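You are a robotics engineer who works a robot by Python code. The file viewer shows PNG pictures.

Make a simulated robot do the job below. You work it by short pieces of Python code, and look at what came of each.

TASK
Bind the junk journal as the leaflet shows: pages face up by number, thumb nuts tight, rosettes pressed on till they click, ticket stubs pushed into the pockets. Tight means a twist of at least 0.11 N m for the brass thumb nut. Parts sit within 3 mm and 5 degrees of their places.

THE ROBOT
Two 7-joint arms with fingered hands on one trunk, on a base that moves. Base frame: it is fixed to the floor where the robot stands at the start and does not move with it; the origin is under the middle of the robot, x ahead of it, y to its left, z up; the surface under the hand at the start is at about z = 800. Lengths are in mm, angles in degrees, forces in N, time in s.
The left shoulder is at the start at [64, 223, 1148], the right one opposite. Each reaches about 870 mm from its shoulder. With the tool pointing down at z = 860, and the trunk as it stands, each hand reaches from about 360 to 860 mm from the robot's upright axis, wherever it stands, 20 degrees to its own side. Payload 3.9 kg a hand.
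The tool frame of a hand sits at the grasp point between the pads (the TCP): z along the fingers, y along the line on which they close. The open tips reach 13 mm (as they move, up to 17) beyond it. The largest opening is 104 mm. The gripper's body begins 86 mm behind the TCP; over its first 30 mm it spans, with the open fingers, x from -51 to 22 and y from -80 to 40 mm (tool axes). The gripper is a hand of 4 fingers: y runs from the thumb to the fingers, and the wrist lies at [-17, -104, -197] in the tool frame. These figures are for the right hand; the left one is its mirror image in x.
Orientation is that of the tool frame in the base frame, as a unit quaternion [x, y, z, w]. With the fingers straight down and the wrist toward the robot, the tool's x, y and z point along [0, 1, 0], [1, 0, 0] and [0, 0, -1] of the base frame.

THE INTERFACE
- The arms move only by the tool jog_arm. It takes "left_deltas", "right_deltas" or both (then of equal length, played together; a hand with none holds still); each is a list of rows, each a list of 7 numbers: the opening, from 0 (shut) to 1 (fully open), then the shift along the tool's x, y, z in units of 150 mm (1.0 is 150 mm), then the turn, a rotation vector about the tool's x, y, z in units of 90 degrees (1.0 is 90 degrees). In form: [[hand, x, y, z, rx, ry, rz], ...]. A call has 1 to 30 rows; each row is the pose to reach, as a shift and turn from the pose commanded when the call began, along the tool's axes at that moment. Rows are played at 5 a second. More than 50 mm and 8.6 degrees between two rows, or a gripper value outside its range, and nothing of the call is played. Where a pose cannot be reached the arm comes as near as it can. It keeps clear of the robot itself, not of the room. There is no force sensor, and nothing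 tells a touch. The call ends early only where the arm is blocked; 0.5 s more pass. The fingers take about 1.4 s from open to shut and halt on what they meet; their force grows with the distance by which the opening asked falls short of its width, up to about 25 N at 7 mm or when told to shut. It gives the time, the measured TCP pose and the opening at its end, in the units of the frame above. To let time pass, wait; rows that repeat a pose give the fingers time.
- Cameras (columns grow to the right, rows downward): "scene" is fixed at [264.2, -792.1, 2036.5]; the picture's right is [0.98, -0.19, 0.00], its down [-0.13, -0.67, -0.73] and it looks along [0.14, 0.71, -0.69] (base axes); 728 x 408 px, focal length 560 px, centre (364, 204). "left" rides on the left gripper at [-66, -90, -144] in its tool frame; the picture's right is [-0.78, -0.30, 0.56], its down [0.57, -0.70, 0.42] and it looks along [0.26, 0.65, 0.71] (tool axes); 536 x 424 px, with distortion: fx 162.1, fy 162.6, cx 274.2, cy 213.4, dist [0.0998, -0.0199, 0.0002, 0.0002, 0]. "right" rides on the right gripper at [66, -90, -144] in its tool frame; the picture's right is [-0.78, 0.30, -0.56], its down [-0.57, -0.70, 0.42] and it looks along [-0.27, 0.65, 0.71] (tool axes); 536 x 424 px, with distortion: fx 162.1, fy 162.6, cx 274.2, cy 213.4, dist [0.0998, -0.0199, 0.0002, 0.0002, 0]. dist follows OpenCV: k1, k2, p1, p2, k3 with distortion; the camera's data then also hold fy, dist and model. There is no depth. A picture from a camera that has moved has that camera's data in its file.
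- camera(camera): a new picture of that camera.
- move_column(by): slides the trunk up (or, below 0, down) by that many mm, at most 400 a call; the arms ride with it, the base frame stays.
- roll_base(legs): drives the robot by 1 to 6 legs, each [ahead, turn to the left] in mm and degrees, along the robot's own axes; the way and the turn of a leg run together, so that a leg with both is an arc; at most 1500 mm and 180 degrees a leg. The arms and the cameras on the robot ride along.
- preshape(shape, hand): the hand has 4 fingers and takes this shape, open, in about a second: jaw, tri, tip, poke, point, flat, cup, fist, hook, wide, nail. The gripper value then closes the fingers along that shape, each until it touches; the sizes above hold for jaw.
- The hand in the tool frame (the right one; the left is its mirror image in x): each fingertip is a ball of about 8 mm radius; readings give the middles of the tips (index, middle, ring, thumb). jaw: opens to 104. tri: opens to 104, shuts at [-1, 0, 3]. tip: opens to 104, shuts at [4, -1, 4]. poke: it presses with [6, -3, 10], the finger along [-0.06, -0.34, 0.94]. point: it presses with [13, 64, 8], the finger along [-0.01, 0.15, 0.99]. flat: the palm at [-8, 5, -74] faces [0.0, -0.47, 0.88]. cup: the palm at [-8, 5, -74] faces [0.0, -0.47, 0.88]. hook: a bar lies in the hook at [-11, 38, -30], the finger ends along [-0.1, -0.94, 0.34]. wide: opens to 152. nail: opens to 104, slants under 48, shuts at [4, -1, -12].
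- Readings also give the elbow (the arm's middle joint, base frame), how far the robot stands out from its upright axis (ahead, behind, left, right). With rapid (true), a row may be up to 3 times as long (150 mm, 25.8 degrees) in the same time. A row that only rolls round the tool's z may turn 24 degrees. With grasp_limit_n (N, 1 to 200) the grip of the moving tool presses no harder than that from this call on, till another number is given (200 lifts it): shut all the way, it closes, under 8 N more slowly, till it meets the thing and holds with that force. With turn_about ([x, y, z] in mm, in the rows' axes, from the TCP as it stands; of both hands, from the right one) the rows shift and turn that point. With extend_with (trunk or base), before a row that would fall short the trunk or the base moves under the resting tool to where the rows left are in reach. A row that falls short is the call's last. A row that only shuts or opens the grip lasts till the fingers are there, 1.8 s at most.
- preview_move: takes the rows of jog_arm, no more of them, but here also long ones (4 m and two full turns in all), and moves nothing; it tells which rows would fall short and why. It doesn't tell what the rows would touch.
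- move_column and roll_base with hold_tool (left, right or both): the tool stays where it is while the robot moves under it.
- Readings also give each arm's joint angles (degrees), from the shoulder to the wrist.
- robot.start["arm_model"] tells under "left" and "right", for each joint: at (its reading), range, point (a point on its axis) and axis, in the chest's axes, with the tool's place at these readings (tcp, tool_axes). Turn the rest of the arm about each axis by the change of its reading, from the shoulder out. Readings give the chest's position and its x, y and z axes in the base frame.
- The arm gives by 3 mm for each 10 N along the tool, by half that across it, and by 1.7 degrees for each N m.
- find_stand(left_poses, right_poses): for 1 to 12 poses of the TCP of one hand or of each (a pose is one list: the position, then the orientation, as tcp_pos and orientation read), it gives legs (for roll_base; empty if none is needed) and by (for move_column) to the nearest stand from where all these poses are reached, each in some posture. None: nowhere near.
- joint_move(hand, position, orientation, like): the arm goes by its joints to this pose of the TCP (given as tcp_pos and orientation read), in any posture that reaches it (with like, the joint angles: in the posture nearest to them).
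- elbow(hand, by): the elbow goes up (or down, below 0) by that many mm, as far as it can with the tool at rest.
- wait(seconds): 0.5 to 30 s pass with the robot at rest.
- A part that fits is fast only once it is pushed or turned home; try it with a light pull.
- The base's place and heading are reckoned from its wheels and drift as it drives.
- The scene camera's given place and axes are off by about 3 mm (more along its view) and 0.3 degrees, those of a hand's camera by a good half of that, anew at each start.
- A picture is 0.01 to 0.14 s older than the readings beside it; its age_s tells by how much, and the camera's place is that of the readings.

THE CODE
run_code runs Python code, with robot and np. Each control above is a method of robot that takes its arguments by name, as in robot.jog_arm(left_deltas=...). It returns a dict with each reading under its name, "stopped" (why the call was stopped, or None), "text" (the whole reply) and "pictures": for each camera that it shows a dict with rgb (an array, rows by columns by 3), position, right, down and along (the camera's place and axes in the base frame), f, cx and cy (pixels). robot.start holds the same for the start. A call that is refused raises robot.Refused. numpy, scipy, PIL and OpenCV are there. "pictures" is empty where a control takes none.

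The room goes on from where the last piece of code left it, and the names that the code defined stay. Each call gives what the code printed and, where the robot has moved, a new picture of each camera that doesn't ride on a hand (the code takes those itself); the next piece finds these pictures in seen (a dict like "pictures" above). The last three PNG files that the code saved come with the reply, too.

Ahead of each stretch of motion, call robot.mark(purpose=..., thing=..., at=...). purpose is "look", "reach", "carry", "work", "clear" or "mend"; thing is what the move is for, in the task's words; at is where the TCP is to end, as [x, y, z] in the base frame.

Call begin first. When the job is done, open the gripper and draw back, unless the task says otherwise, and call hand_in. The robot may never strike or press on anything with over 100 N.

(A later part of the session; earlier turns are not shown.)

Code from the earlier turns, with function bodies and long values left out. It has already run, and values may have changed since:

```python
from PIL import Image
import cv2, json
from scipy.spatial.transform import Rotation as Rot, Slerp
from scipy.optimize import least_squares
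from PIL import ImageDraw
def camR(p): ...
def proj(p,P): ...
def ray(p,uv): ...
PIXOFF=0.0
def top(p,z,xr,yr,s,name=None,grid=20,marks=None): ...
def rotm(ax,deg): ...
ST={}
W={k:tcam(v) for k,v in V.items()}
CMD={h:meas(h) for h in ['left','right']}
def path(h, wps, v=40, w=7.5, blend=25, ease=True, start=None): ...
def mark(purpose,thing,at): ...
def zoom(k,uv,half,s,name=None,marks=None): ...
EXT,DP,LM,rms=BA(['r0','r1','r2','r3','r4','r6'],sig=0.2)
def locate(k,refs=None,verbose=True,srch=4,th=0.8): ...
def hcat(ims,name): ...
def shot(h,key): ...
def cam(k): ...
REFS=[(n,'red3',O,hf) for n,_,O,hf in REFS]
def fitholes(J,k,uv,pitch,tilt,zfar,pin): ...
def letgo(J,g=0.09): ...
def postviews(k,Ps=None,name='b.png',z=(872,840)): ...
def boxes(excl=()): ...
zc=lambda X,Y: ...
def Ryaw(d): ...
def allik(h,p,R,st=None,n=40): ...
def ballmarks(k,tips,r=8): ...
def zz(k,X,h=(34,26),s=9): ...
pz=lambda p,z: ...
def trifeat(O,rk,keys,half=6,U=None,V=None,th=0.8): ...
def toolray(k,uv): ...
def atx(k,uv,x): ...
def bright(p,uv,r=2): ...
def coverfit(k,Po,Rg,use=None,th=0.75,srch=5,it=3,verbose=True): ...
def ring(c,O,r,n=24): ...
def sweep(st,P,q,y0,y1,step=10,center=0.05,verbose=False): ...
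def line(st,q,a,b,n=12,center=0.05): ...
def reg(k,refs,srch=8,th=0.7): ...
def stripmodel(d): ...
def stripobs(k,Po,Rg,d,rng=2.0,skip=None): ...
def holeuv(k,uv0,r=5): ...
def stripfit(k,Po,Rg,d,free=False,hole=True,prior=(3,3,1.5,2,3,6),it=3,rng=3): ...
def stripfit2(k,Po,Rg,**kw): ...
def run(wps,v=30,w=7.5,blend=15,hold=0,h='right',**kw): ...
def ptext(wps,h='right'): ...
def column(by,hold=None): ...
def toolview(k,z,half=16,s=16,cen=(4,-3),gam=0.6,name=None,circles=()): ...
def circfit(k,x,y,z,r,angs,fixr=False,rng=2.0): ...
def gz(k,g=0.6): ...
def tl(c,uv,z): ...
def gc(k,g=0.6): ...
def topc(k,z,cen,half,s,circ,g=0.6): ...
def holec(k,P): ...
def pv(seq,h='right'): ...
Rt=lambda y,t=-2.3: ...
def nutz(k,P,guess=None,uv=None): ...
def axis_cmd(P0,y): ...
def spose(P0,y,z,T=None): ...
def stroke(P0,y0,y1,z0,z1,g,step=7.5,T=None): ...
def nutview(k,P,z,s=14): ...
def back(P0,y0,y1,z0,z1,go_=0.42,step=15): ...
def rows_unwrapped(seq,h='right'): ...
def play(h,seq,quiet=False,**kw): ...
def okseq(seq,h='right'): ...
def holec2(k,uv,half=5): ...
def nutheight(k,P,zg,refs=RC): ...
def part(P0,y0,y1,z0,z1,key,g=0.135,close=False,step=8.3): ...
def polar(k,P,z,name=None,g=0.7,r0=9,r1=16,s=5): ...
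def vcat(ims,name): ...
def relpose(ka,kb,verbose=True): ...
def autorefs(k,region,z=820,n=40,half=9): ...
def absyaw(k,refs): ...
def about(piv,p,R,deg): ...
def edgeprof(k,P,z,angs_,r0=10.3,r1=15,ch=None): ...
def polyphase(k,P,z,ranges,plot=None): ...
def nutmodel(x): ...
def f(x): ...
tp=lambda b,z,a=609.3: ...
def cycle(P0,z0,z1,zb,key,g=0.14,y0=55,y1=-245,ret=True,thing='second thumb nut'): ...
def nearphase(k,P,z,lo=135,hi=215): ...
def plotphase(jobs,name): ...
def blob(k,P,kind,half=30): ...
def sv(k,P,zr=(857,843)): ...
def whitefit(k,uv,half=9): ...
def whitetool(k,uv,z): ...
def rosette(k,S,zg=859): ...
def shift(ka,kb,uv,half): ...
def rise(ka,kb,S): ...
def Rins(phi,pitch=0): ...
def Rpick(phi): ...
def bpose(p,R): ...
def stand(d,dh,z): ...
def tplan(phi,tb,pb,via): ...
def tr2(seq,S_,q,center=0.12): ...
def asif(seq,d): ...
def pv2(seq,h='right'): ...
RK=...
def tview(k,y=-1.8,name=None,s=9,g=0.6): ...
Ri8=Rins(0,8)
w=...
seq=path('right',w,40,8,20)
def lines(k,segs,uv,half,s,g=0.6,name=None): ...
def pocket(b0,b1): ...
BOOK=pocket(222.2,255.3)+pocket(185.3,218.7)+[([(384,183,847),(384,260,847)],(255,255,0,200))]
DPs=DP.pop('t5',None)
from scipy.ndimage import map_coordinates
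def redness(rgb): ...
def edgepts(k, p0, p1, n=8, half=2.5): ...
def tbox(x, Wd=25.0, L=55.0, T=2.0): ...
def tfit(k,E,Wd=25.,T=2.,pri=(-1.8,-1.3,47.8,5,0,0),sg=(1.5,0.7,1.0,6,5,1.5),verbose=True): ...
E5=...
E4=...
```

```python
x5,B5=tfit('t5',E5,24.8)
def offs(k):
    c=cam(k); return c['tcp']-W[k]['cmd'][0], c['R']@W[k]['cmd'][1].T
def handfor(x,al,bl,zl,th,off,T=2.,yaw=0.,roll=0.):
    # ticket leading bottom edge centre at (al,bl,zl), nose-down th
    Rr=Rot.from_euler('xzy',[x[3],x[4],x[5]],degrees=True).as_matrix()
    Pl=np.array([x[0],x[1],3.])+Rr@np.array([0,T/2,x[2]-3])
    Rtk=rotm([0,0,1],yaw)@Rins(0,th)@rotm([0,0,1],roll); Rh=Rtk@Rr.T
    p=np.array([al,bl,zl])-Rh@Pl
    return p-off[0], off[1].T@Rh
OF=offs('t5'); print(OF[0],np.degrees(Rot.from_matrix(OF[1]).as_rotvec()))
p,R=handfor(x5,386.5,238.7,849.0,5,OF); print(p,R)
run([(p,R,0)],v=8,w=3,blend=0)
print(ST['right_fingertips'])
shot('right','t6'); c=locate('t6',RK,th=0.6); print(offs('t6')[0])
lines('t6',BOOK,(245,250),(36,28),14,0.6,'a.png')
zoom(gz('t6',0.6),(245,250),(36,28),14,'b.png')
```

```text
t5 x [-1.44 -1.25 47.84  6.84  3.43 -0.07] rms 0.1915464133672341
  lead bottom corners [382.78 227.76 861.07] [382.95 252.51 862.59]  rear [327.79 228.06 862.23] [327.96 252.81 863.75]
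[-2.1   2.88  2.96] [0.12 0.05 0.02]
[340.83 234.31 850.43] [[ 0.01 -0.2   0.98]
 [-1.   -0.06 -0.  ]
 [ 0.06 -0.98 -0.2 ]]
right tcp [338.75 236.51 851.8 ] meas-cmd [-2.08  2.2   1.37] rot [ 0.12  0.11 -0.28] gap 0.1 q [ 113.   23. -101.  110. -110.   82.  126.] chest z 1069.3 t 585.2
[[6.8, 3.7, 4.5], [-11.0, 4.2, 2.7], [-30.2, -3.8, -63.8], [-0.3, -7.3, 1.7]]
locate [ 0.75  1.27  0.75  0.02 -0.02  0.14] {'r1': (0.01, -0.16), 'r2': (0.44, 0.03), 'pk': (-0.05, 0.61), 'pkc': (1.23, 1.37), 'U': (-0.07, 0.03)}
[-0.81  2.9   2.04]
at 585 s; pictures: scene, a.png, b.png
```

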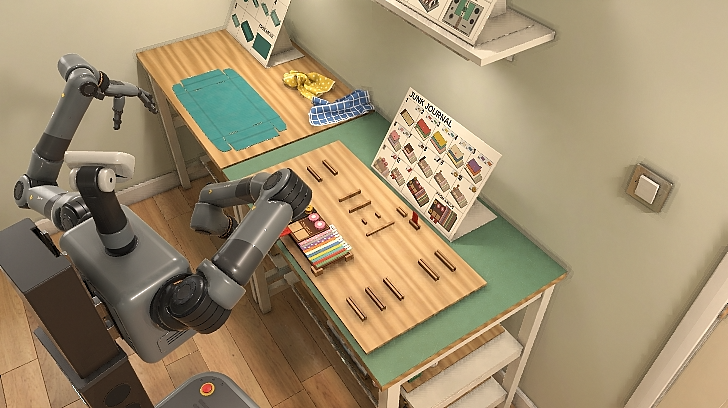

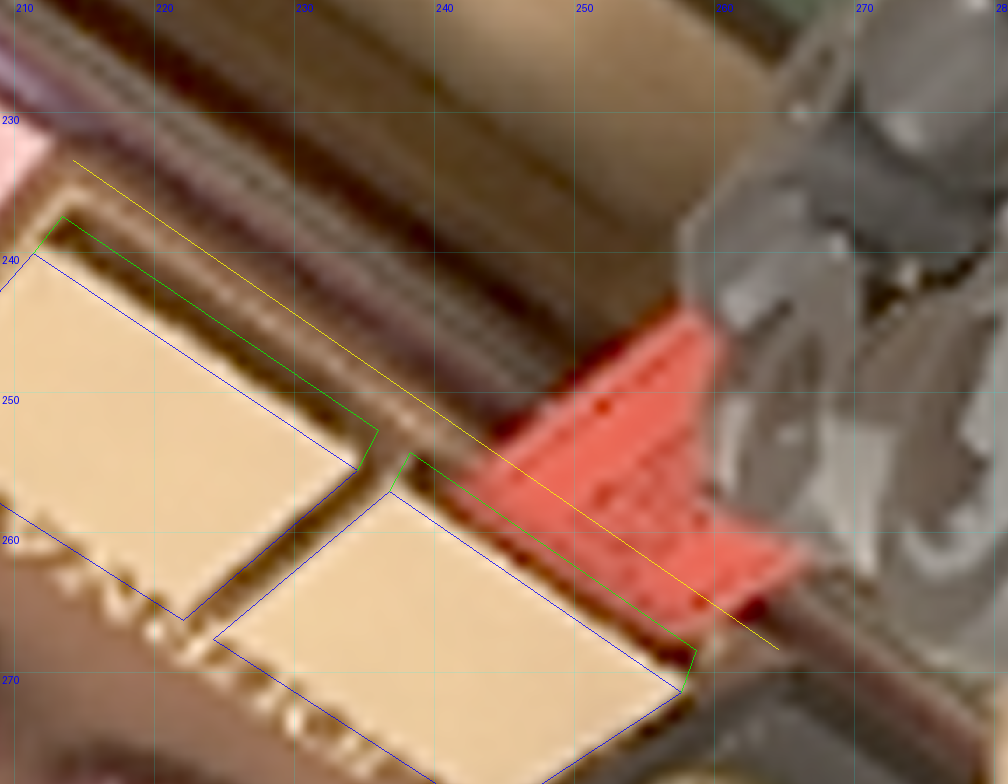

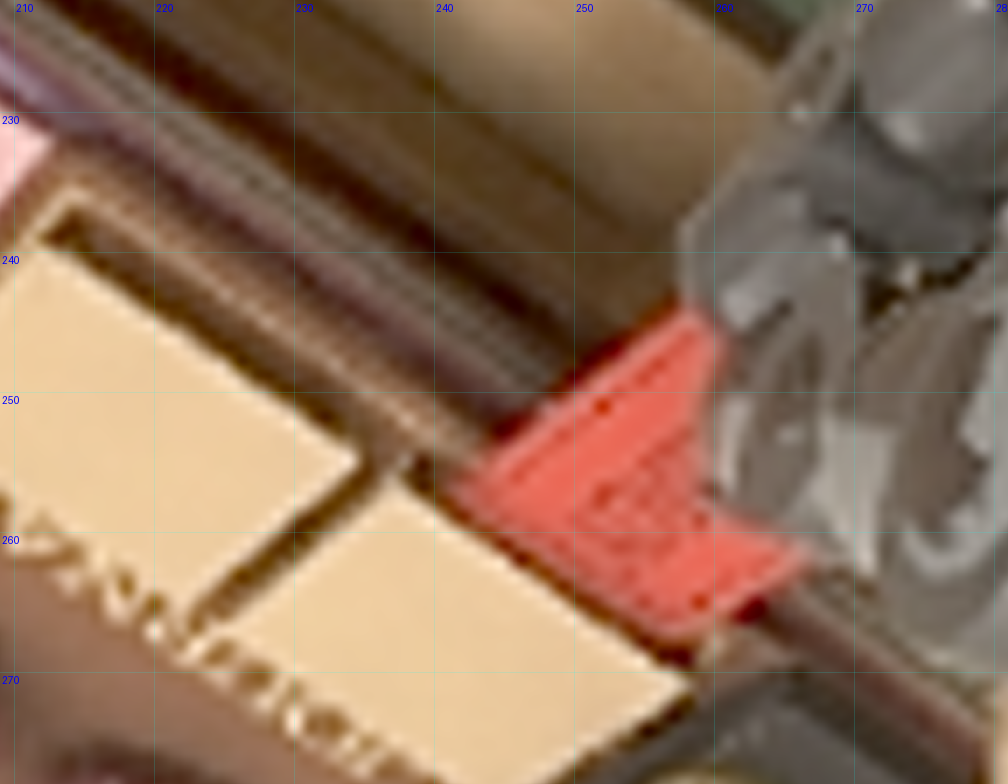

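```python
E6={'Rb':edgepts('t6',(244.5,254),(255.5,245),8),'F':edgepts('t6',(243.5,258.5),(254.5,266.3),8,2.0),'Lt':edgepts('t6',(260.5,266),(265,262.7),4)}
x6,B6=tfit('t6',E6,24.8)
OF=((offs('t5')[0]+2*offs('t6')[0])/3,offs('t6')[1]); print(OF[0])
mark('work','ticket stub (push into the left pocket)',[362,235,847])
wp=[handfor(x5,al,238.6,zl,th,OF)+(0,) for al,zl,th in ((388,845.8,5),(396,845.9,4.5),(404,846.4,2.5))]
for q in wp: print(q[0])
run(wp,v=3.5,w=3,blend=0)
print(ST['right_fingertips'])
shot('right','t7'); c=locate('t7',RK,th=0.6); print(offs('t7')[0])
lines('t7',BOOK,(245,250),(36,28),14,0.6,'a.png')
zoom(gz('t7',0.6),(245,250),(36,28),14,'b.png')
```

```text
t6 x [-1.64 -1.08 47.88  7.28  5.27 -0.41] rms 0.29502713714304246
  lead bottom corners [387.77 226.49 847.81] [387.87 251.28 848.64]  rear [332.95 226.55 852.21] [333.04 251.34 853.03]
[-1.24  2.89  2.35]
[341.48 234.2  847.84]
[349.44 234.2  847.52]
[357.33 234.2  846.35]
right tcp [356.21 234.   847.6 ] meas-cmd [-1.13 -0.2   1.25] rot [ 0.35 -0.11 -0.09] gap 0.1 q [ 112.   23. -103.  110. -114.   81.  126.] chest z 1069.3 t 586.9
[[6.8, 3.7, 4.5], [-11.0, 4.2, 2.7], [-30.2, -3.8, -63.8], [-0.2, -6.0, 2.0]]
locate [ 0.47  1.99  0.86  0.03 -0.02  0.2 ] {'r1': (-0.02, -0.16), 'r2': (0.45, 0.09), 'pk': (-0.06, 0.62), 'pkc': (1.19, 1.47)}
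[-1.25  2.35  2.03]
at 587 s; pictures: scene, a.png, b.png
```

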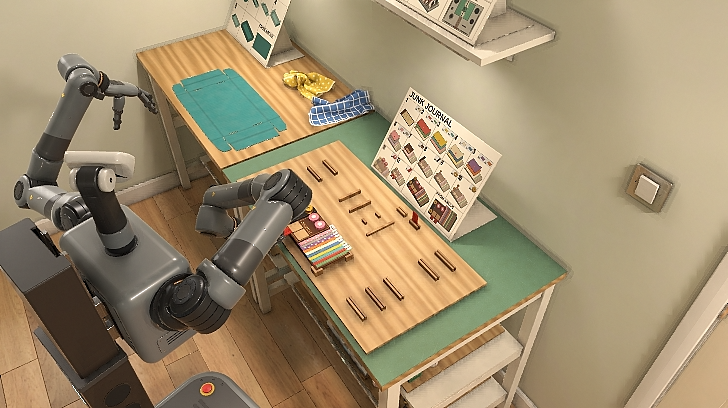

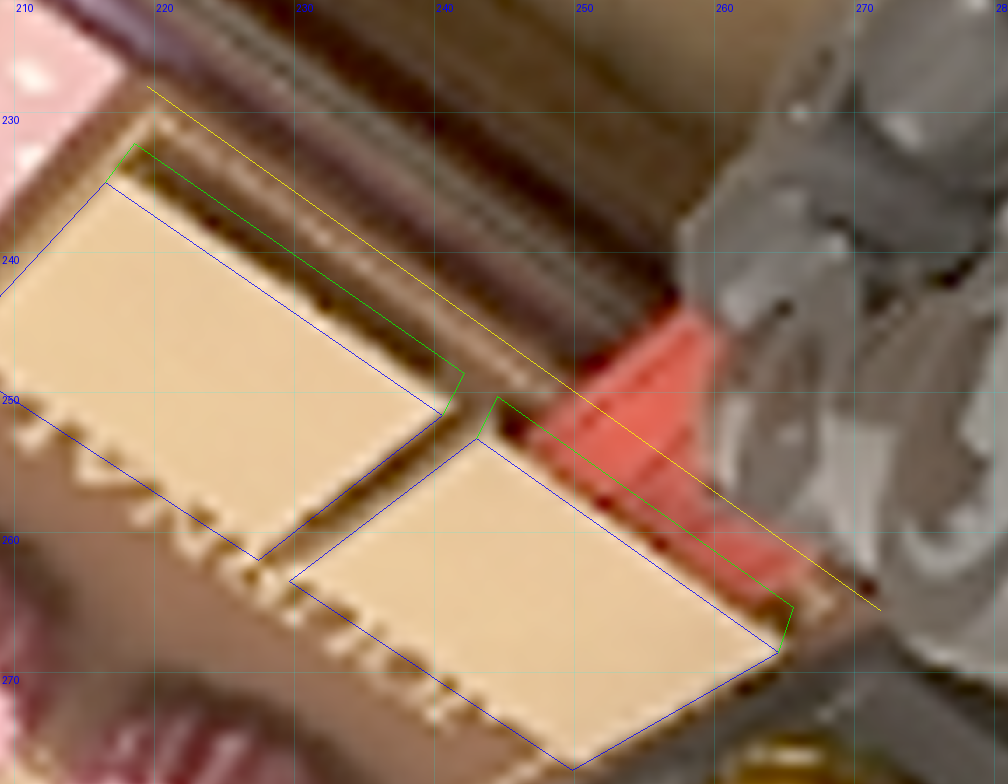

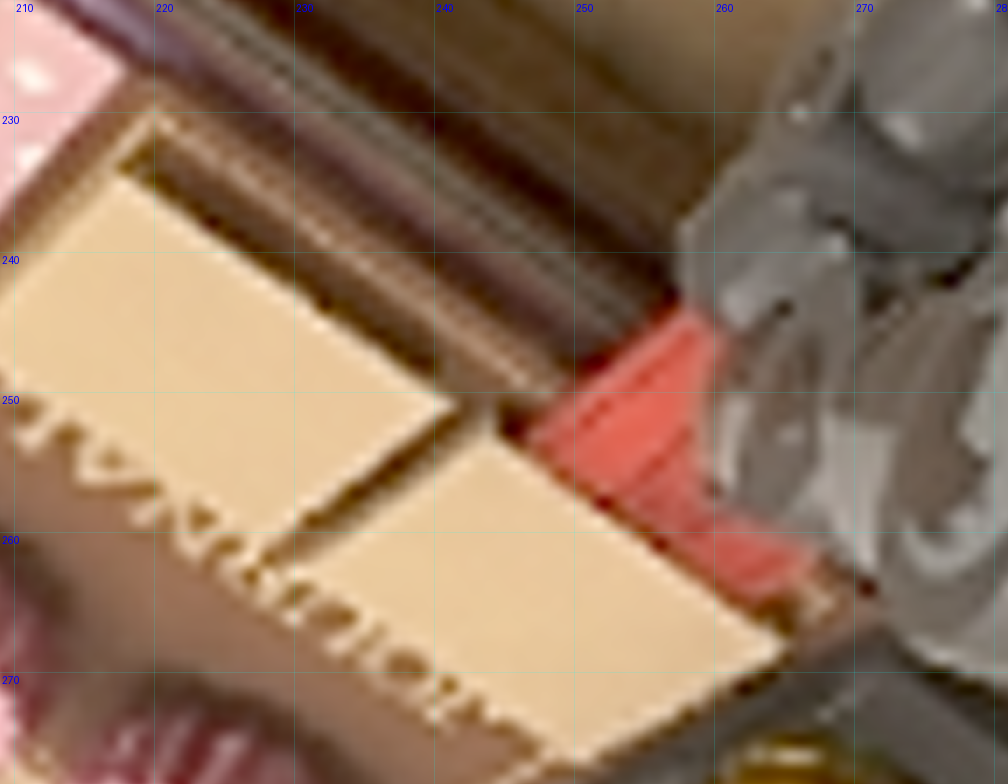

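```python
OF=((offs('t5')[0]+2*offs('t6')[0]+2*offs('t7')[0])/5,offs('t7')[1]); print(OF[0])
wp=[handfor(x5,al,238.6,zl,th,OF)+(0,) for al,zl,th in ((410,846.9,1.2),(418.3,847.1,0.5))]
for q in wp: print(q[0])
run(wp,v=4,w=3,blend=0)
print(ST['right_fingertips'])
shot('right','t8'); c=locate('t8',RK,th=0.6); print(c['tcp'],offs('t8')[0])
lines('t8',BOOK,(252,246),(36,28),14,0.6,'a.png')
hcat([zoom(gz(k,0.6),(260,248),(20,20),14) for k in ('t7','t8')],'b.png')
```

```text
[-1.25  2.67  2.22]
[363.3  234.42 845.89]
[371.59 234.42 845.51]
right tcp [369.39 235.83 848.  ] meas-cmd [-2.2   1.42  2.49] rot [-0.21  0.04  0.15] gap 0.1 q [ 112.   23. -104.  108. -115.   82.  126.] chest z 1069.3 t 588.4
[[6.8, 3.7, 4.5], [-11.0, 4.2, 2.7], [-30.2, -3.8, -63.8], [-0.2, -6.0, 2.0]]
locate [ 0.59  1.53  0.63  0.02 -0.01  0.16] {'r1': (0.02, -0.19), 'r2': (0.49, 0.06), 'pk': (-0.03, 0.66), 'pkc': (1.19, 1.63), 'U': (-0.1, 0.01)}
[369.52 237.   848.22] [-2.07  2.58  2.71]
at 588 s; pictures: scene, a.png, b.png
```

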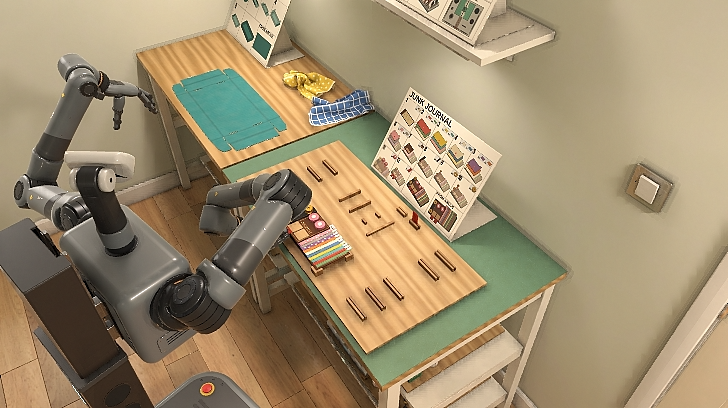

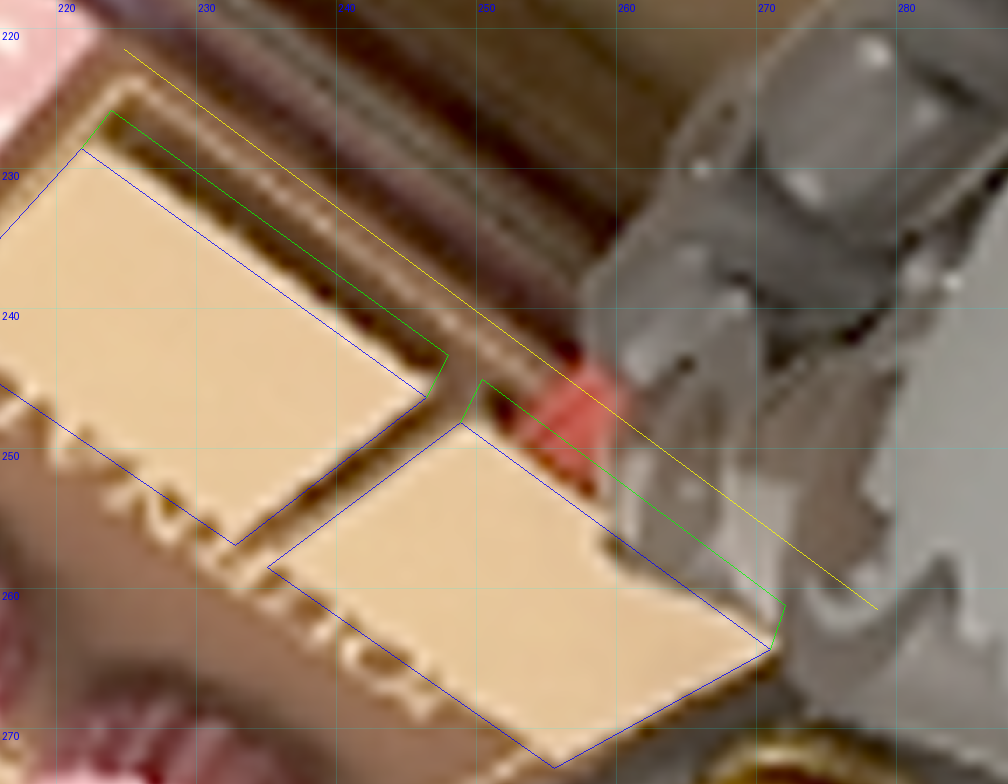

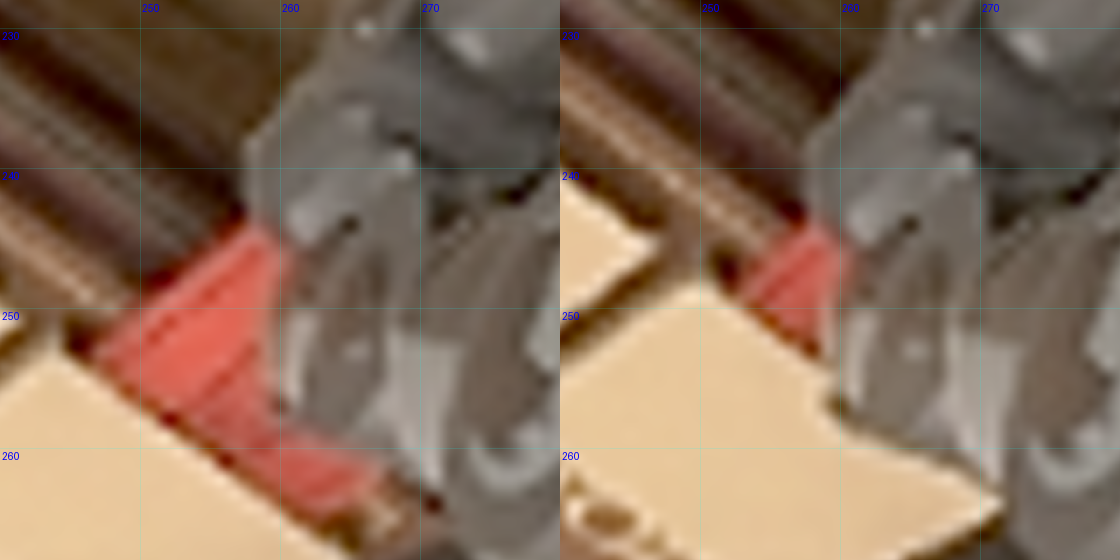

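```python
p,R=CMD['right']
mark('work','ticket stub (push home in the left pocket)',[362,235,847])
seq=[(p+[-d,0,0],R,0.13) for d in (0.3,1,5,14,22,25)]
assert okseq(seq); play('right',seq)
print(ST['right_fingertips'])
shot('right','t9'); c=locate('t9',RK,th=0.6); print(c['tcp'],offs('t9')[0])
lines('t9',BOOK,(252,248),(36,28),14,0.6,'a.png')
top(gc('t9',0.6),849,(350,430),(180,265),10,'b.png',5)
```

```text
right tcp [344.45 235.9  845.7 ] meas-cmd [-2.14  1.48  0.19] rot [-0.23  0.04 -0.07] gap 14.7 q [ 113.   20. -103.  110. -114.   84.  129.] chest z 1069.3 t 590.8
[[7.7, 15.0, 3.7], [-11.6, 15.1, 4.0], [-29.5, -6.5, -53.5], [-0.3, -16.4, 2.9]]
locate [ 0.48  1.87  0.69  0.03 -0.02  0.18] {'r1': (-0.06, -0.18), 'r2': (0.41, 0.06), 'pk': (-0.77, 0.5), 'pkc': (0.69, 1.34)}
[345.11 237.48 847.05] [-1.47  3.06  1.54]
at 591 s; pictures: scene, a.png, b.png
```

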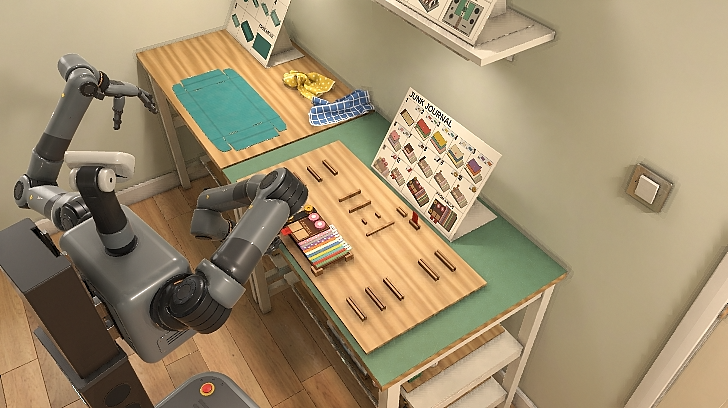

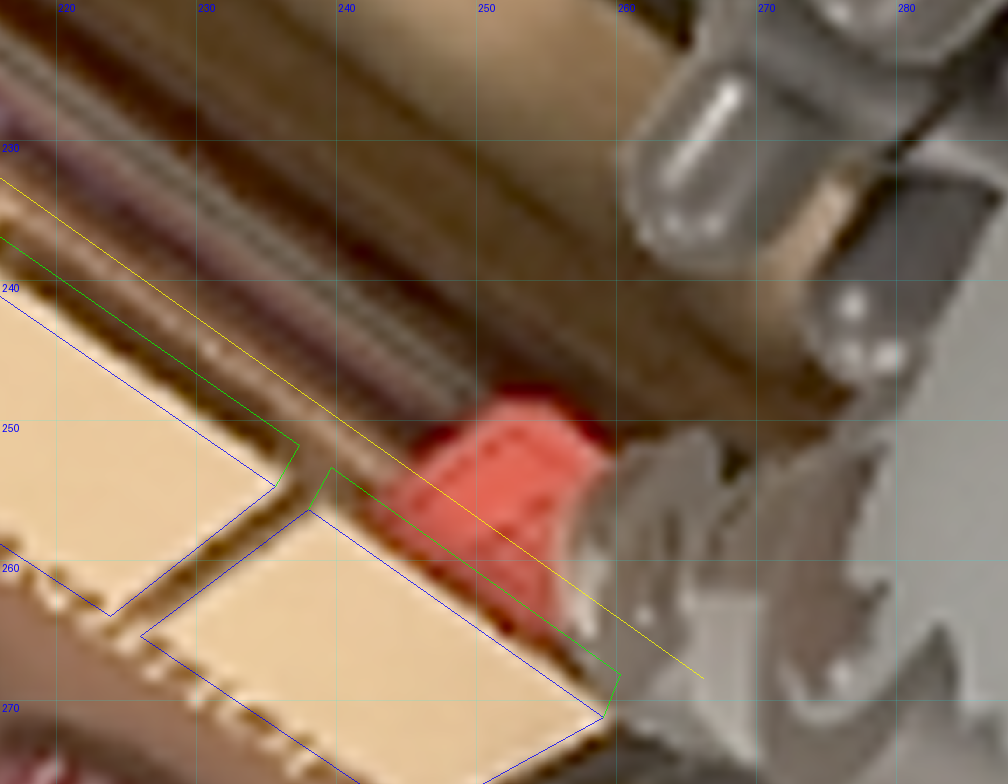

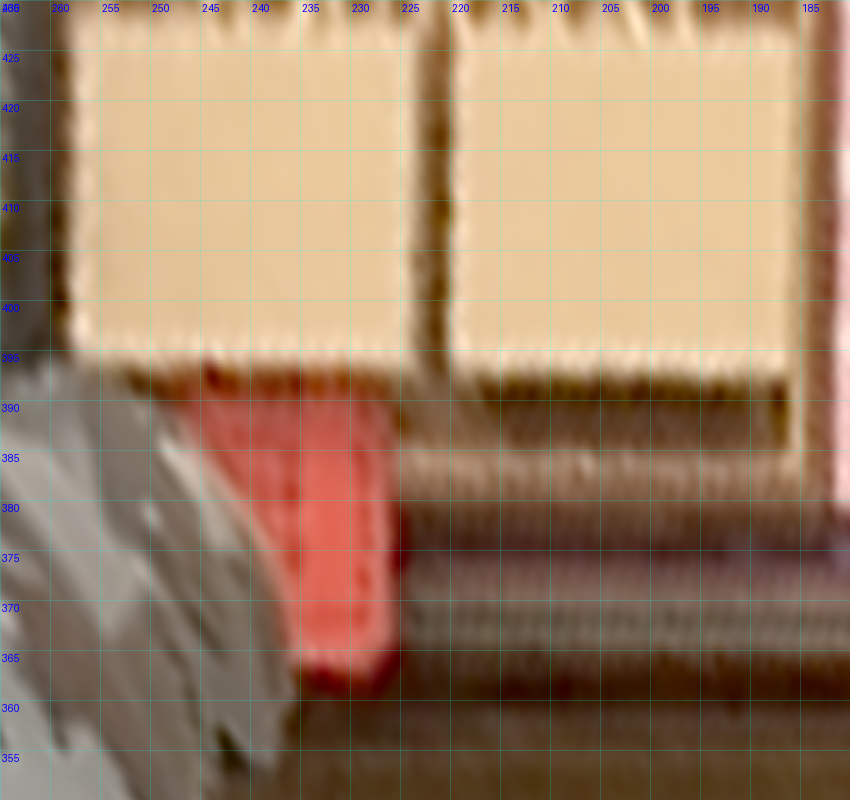

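```python
p,R=CMD['right']; p0=p.copy(); p0[2]+=0.6
seq=[(p0+[0.3,0,0],R,0.0),(p0+[1,0,0],R,0.0),(p0+[2.5,0,0],R,0.0)]+[(np.array([a,p0[1],p0[2]]),R,0.0) for a in (352,355,358,360.5,362.5,364.5,366)]
assert okseq(seq); play('right',seq)
print(ST['right_fingertips'])
shot('right','t10'); c=locate('t10',RK,th=0.6); print(c['tcp'],offs('t10')[0])
lines('t10',BOOK,(252,248),(36,28),14,0.6,'a.png')
top(gc('t10',0.6),849,(350,430),(180,265),10,'b.png',5)
```

```text
right tcp [357.54 235.4  846.9 ] meas-cmd [-8.46  0.98  0.79] rot [-0.19  0.16  0.17] gap 0.1 q [ 112.   22. -104.  109. -115.   82.  127.] chest z 1069.5 t 593.9
[[6.5, 3.8, 3.6], [-10.4, -1.6, 1.8], [-30.7, -5.5, -59.3], [-0.7, -5.5, 2.7]]
locate [ 0.1   1.83 -0.04  0.03  0.01  0.12] {'r1': (-0.44, -0.22), 'r2': (0.03, 0.03), 'pk': (0.06, 0.6), 'pkc': (1.11, 0.99)}
[357.29 236.87 846.9 ] [-8.71  2.45  0.79]
at 594 s; pictures: scene, a.png, b.png
```

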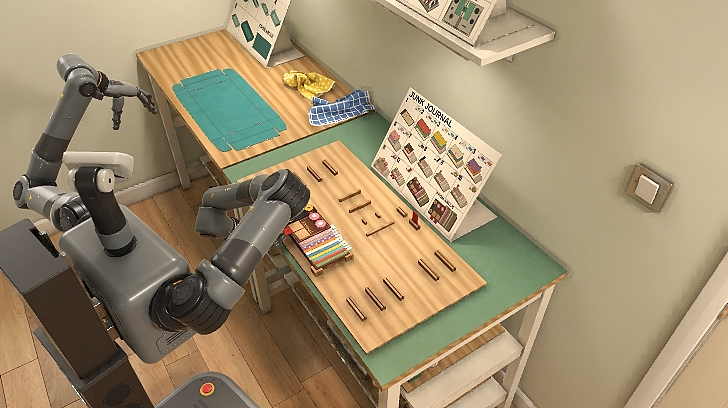

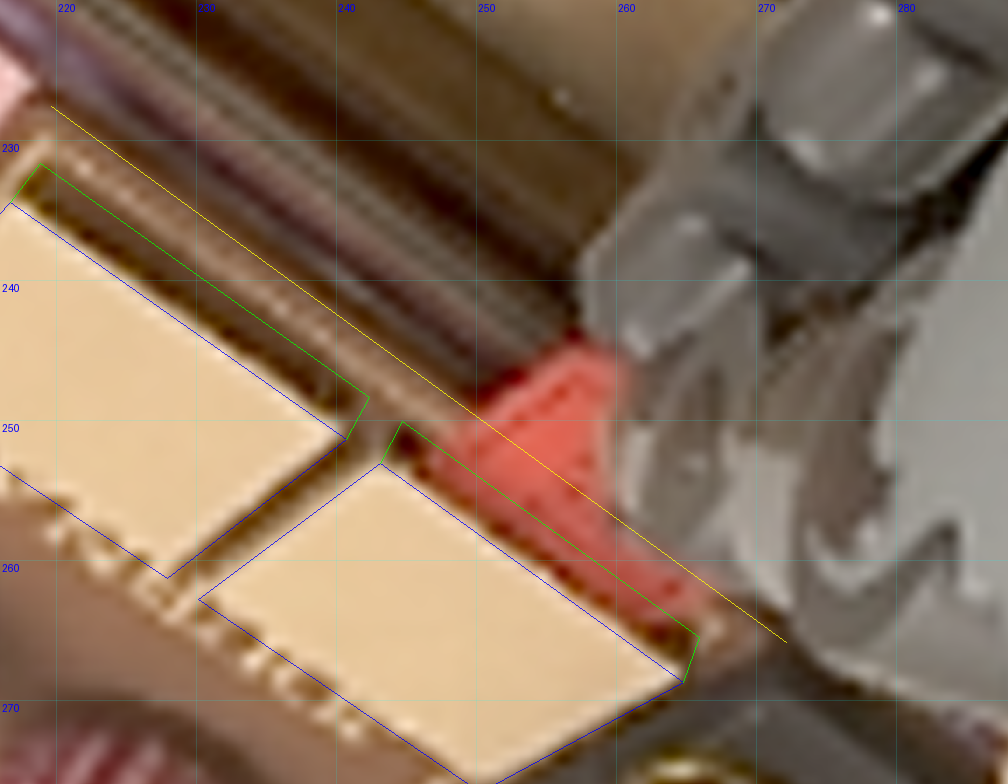

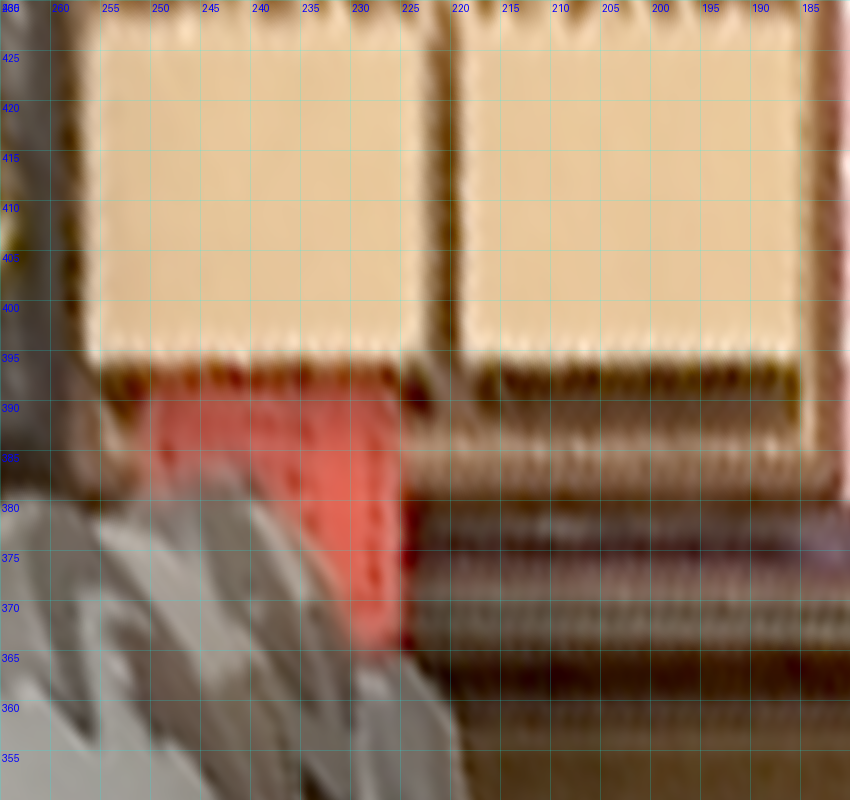

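```python
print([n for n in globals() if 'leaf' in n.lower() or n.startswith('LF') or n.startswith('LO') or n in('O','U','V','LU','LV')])
for k in W:
    p=W[k]
    if 'dist' in p:
        pos=p['position']; X=np.array([800,0,850.])
        uv=proj(p,X); d=np.linalg.norm(X-pos)
        if 0<uv[0]<536 and 0<uv[1]<424 and d<420: print(k,pos.round(0),uv.round(0),round(d))
```

```text
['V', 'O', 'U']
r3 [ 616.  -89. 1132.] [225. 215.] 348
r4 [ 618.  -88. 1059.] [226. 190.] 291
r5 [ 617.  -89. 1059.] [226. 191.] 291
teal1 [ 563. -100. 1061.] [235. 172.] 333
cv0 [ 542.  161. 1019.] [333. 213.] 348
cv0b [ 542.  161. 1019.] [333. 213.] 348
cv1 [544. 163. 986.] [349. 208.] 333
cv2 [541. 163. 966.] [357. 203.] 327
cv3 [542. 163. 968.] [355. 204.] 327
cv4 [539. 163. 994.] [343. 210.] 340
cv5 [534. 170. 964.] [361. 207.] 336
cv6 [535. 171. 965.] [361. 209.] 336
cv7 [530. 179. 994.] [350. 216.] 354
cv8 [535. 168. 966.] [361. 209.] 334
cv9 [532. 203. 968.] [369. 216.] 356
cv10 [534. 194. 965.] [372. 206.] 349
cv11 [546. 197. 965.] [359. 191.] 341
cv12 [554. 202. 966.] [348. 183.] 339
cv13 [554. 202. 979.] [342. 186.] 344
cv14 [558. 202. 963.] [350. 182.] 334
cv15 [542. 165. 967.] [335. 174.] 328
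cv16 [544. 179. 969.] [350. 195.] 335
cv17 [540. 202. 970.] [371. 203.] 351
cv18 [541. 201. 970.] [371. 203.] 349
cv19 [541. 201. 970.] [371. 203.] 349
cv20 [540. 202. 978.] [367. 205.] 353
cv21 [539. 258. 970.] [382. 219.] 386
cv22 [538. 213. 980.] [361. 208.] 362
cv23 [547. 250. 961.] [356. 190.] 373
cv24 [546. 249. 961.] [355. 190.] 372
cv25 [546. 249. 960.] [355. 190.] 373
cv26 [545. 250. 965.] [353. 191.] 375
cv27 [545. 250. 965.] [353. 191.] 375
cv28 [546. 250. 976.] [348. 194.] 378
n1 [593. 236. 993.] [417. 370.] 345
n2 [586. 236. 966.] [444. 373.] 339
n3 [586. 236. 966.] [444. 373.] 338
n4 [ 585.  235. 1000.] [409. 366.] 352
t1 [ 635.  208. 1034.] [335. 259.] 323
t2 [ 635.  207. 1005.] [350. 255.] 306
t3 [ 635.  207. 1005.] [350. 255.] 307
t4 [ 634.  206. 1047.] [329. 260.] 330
at 594 s; pictures: none, as the robot has not moved
```

```python
hcat([zoom(gz(k,0.8),(268,212),(268,212),1) for k in ('r4','teal1','cv12')],'a.png')
hcat([zoom(gz(k,0.8),(268,212),(268,212),1) for k in ('t1','t2','n2')],'b.png')
zoom(gz('t5',0.9),(120,290),(75,45),8,'c.png')
```

```text
at 594 s; pictures: a.png, b.png, c.png
```

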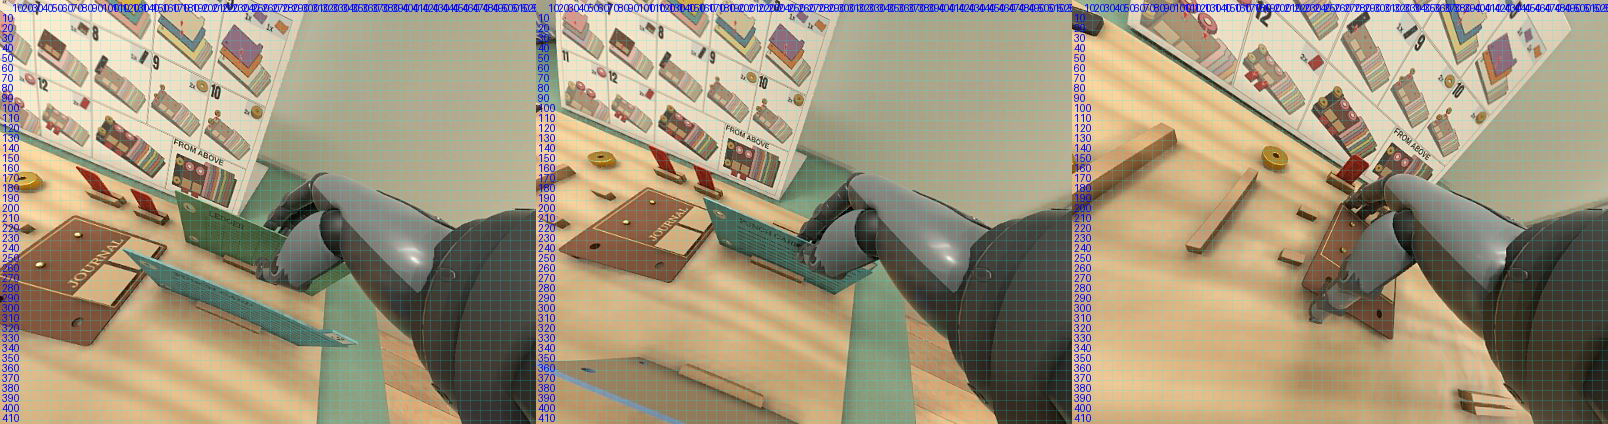

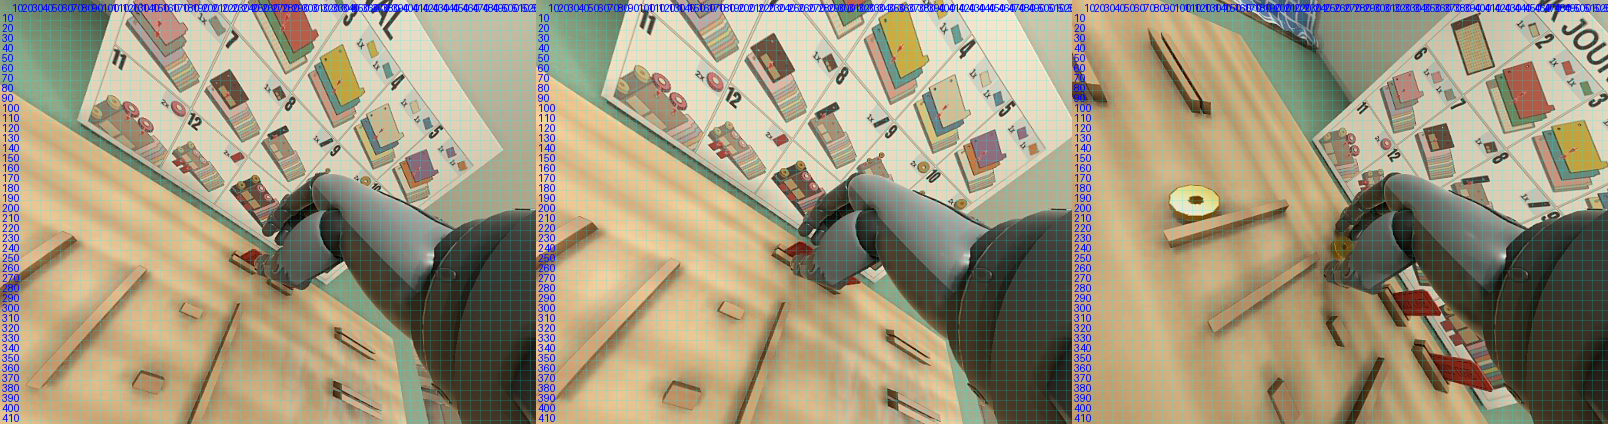

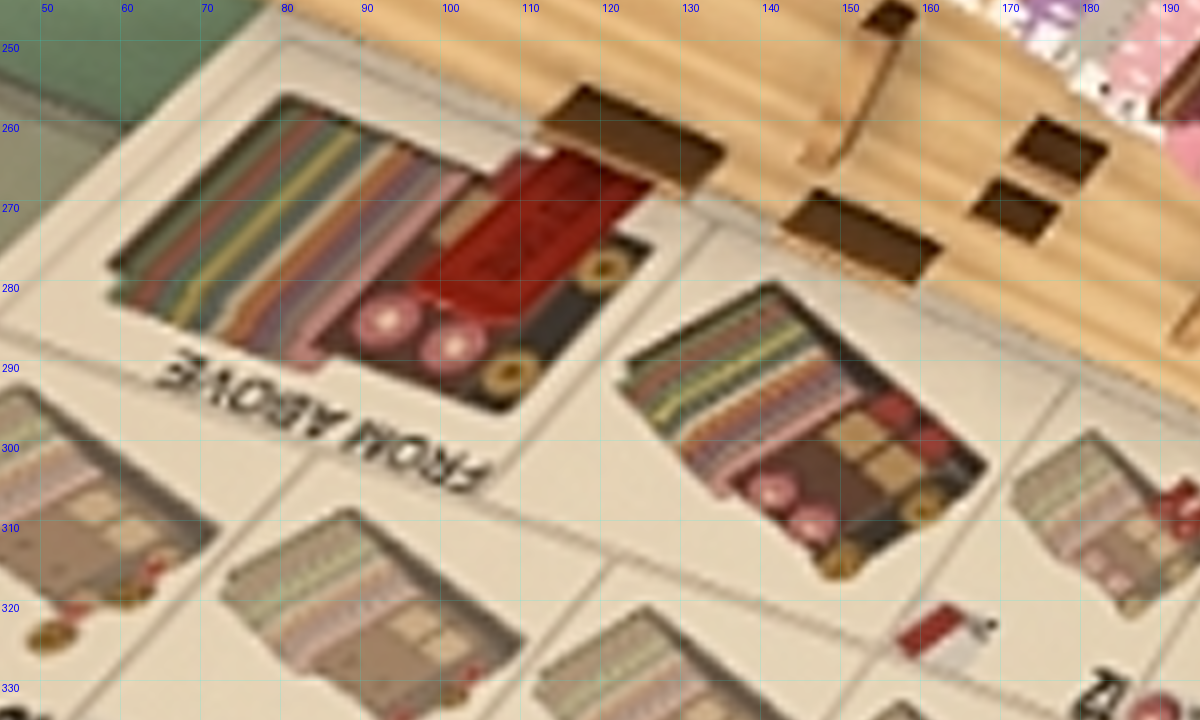

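```python
zoom(gz('teal1',0.8),(215,165),(38,32),15,'a.png')
zoom(gz('r4',0.8),(205,182),(38,32),15,'b.png')
zoom(gz('t2',0.8),(258,178),(32,32),16,'c.png')
```

```text
at 594 s; pictures: a.png, b.png, c.png
```

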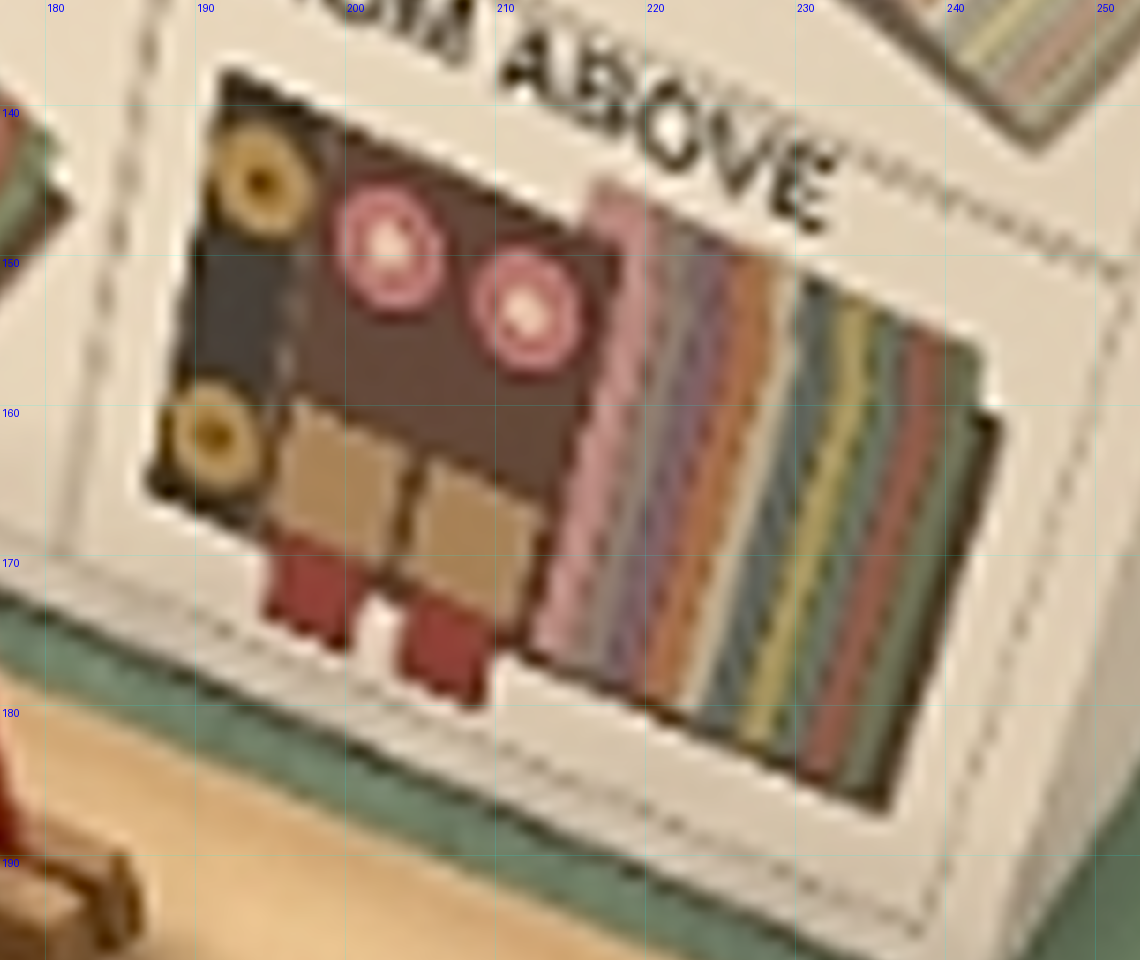

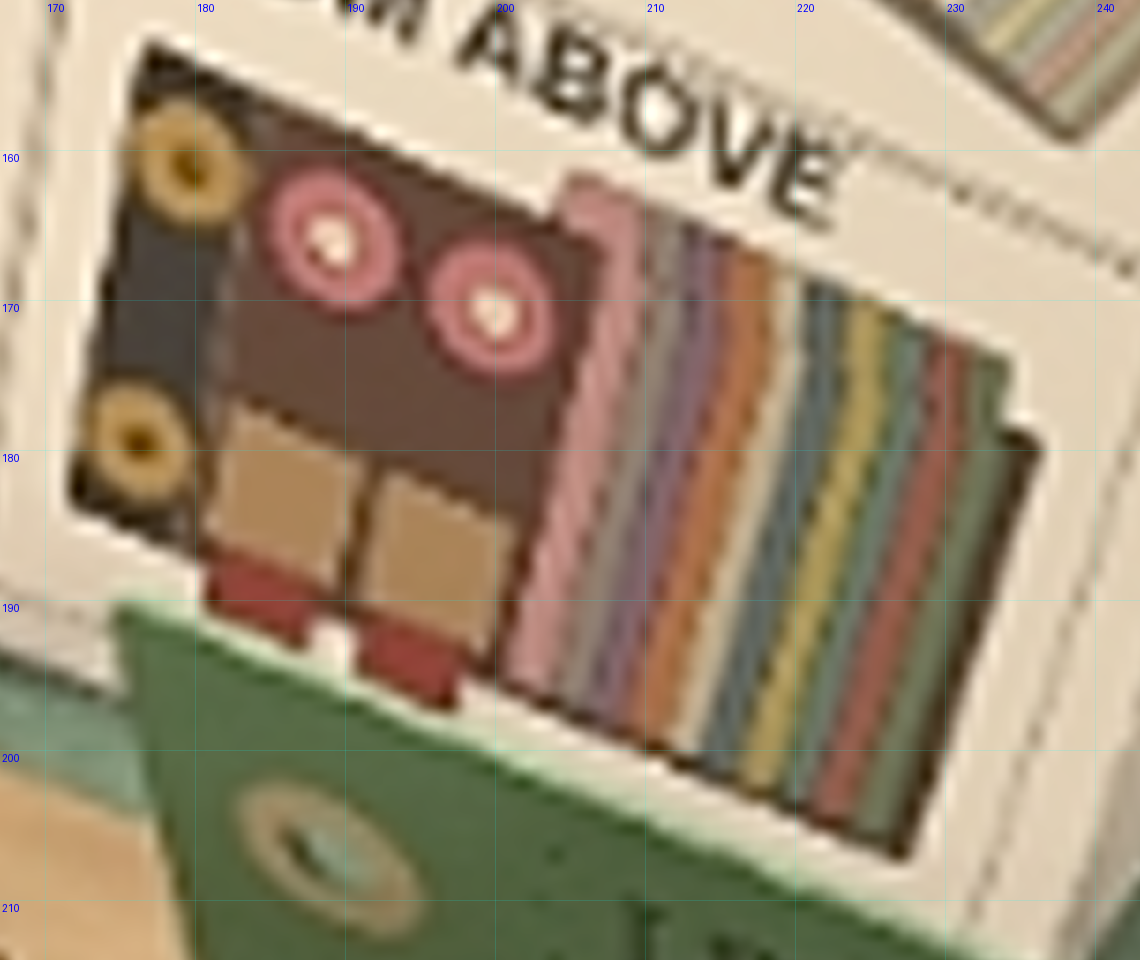

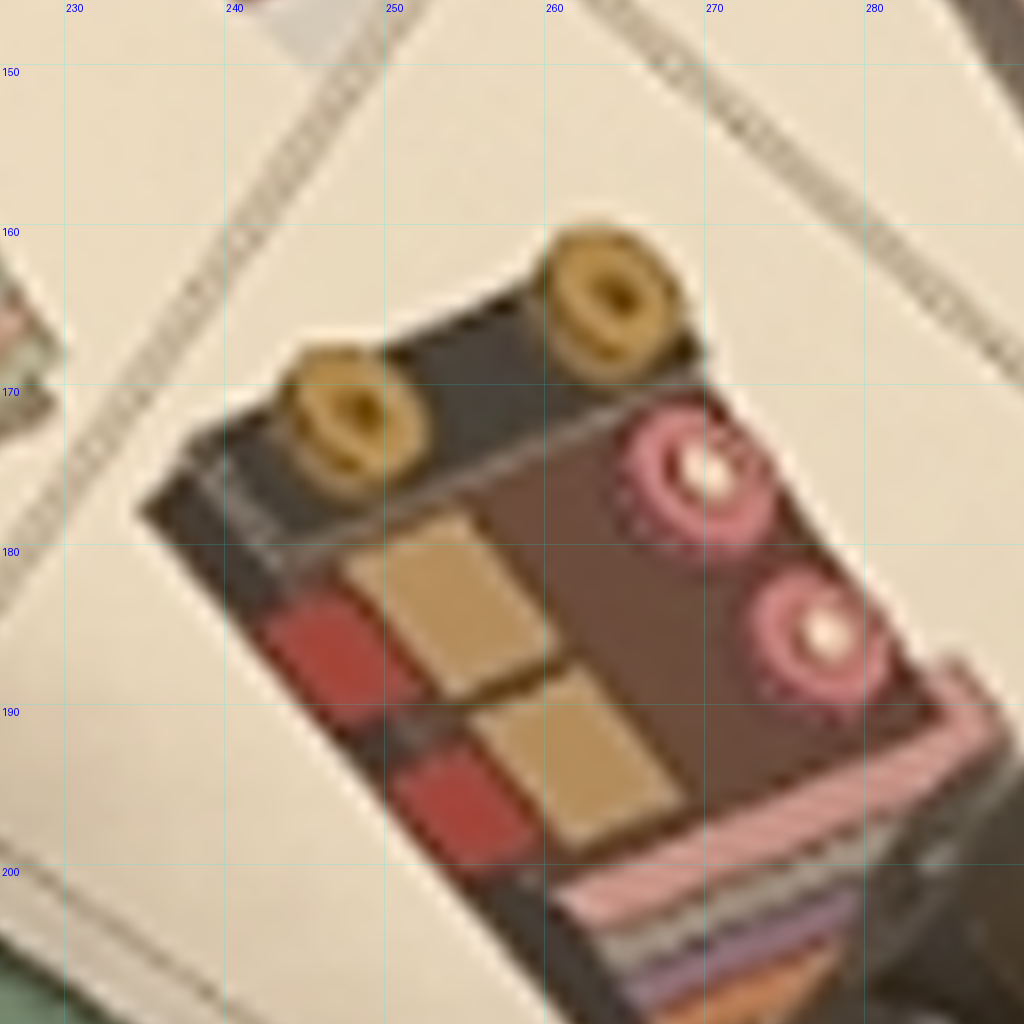

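```python
def und(c,uv):
    d=camR(c)@ray(c,np.array(uv,float)); return d[:2]/d[2]
def panel(k,corn,nuts,ros,s=6,name=None):
    c=W[k]; N=np.array([und(c,u) for u in corn])
    H=cv2.getPerspectiveTransform(N.astype(np.float32),np.float32([[1,1],[0,1],[0,0],[1,0]]))
    ap=lambda H,P:(lambda q:q[...,:2]/q[...,2:])(np.concatenate([P,np.ones(P.shape[:-1]+(1,))],-1)@H.T)
    n=ap(H,np.array([und(c,u) for u in nuts])); r=ap(H,np.array([und(c,u) for u in ros]))
    sa=66/(n[0,0]-n[1,0]); a0=405.8-sa*n[1,0]; sb=(272.7-201.2)/(n[:,1].mean()-r[1,1]); b0=272.7-sb*n[:,1].mean()
    print('book a',a0,a0+sa,'b',b0,b0+sb,'ros',r*[sa,sb]+[a0,b0])
    A,Bq=np.meshgrid(np.arange(500,350,-1/s),np.arange(295,170,-1/s),indexing='ij')
    P=ap(np.linalg.inv(H),np.stack([(A-a0)/sa,(Bq-b0)/sb],-1))
    X=c['position']+np.concatenate([P,np.ones(P.shape[:-1]+(1,))],-1)@camR(c)
    uv=proj(c,X).astype(np.float32); im=cv2.remap(c['rgb'].astype(np.uint8),uv[...,0],uv[...,1],cv2.INTER_CUBIC)
    I=Image.fromarray(im); d=ImageDraw.Draw(I,'RGBA')
    for a in range(360,500,10): d.line([(0,(500-a)*s),(I.width,(500-a)*s)],fill=(0,255,255,70)); d.text((2,(500-a)*s),str(a),fill=(0,0,255,255))
    for b in range(180,295,10): d.line([((295-b)*s,0),((295-b)*s,I.height)],fill=(0,255,255,70)); d.text(((295-b)*s,2),str(b),fill=(0,0,255,255))
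    if name: I.save(name)
    return im
im=panel('teal1',[(191.8,137.2),(186.5,165.8),(236.1,187.5),(243.9,160.9)],[(194.4,145.0),(191.2,162.0)],[(202.9,149.4),(212.1,153.7)],6,'a.png')
for b in (238.7,202):
    pr=im[:,int((295-b-6)*6):int((295-b+6)*6)].mean(1)
    print(b,[(a,tuple(pr[int((500-a)*6)].round().astype(int).tolist())) for a in list(range(430,419,-2))+list(range(396,360,-2))])
```

```text
book a 383.86325880606347 494.3673647669178 b 76.39515651025741 287.45448646668785 ros [[469.92 238.55]
 [469.44 201.2 ]]
238.7 [(430, (79, 52, 38)), (428, (74, 46, 30)), (426, (74, 45, 24)), (424, (99, 67, 41)), (422, (138, 104, 72)), (420, (157, 120, 83)), (396, (158, 114, 74)), (394, (158, 111, 75)), (392, (144, 93, 63)), (390, (123, 65, 42)), (388, (112, 48, 31)), (386, (116, 47, 33)), (384, (123, 48, 38)), (382, (125, 48, 39)), (380, (126, 47, 38)), (378, (125, 46, 38)), (376, (124, 46, 37)), (374, (123, 47, 38)), (372, (118, 46, 36)), (370, (104, 39, 27)), (368, (94, 38, 24)), (366, (124, 76, 60)), (364, (186, 148, 129)), (362, (220, 190, 168))]
202 [(430, (78, 50, 35)), (428, (71, 43, 25)), (426, (78, 47, 26)), (424, (111, 78, 52)), (422, (147, 111, 79)), (420, (158, 119, 82)), (396, (156, 112, 73)), (394, (160, 113, 78)), (392, (145, 93, 64)), (390, (121, 63, 38)), (388, (110, 45, 26)), (386, (117, 46, 32)), (384, (123, 48, 37)), (382, (125, 47, 38)), (380, (125, 47, 38)), (378, (124, 46, 37)), (376, (122, 46, 37)), (374, (120, 46, 37)), (372, (115, 45, 35)), (370, (99, 35, 24)), (368, (90, 34, 21)), (366, (123, 75, 59)), (364, (187, 148, 129)), (362, (224, 193, 171))]
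at 594 s; pictures: a.png
```

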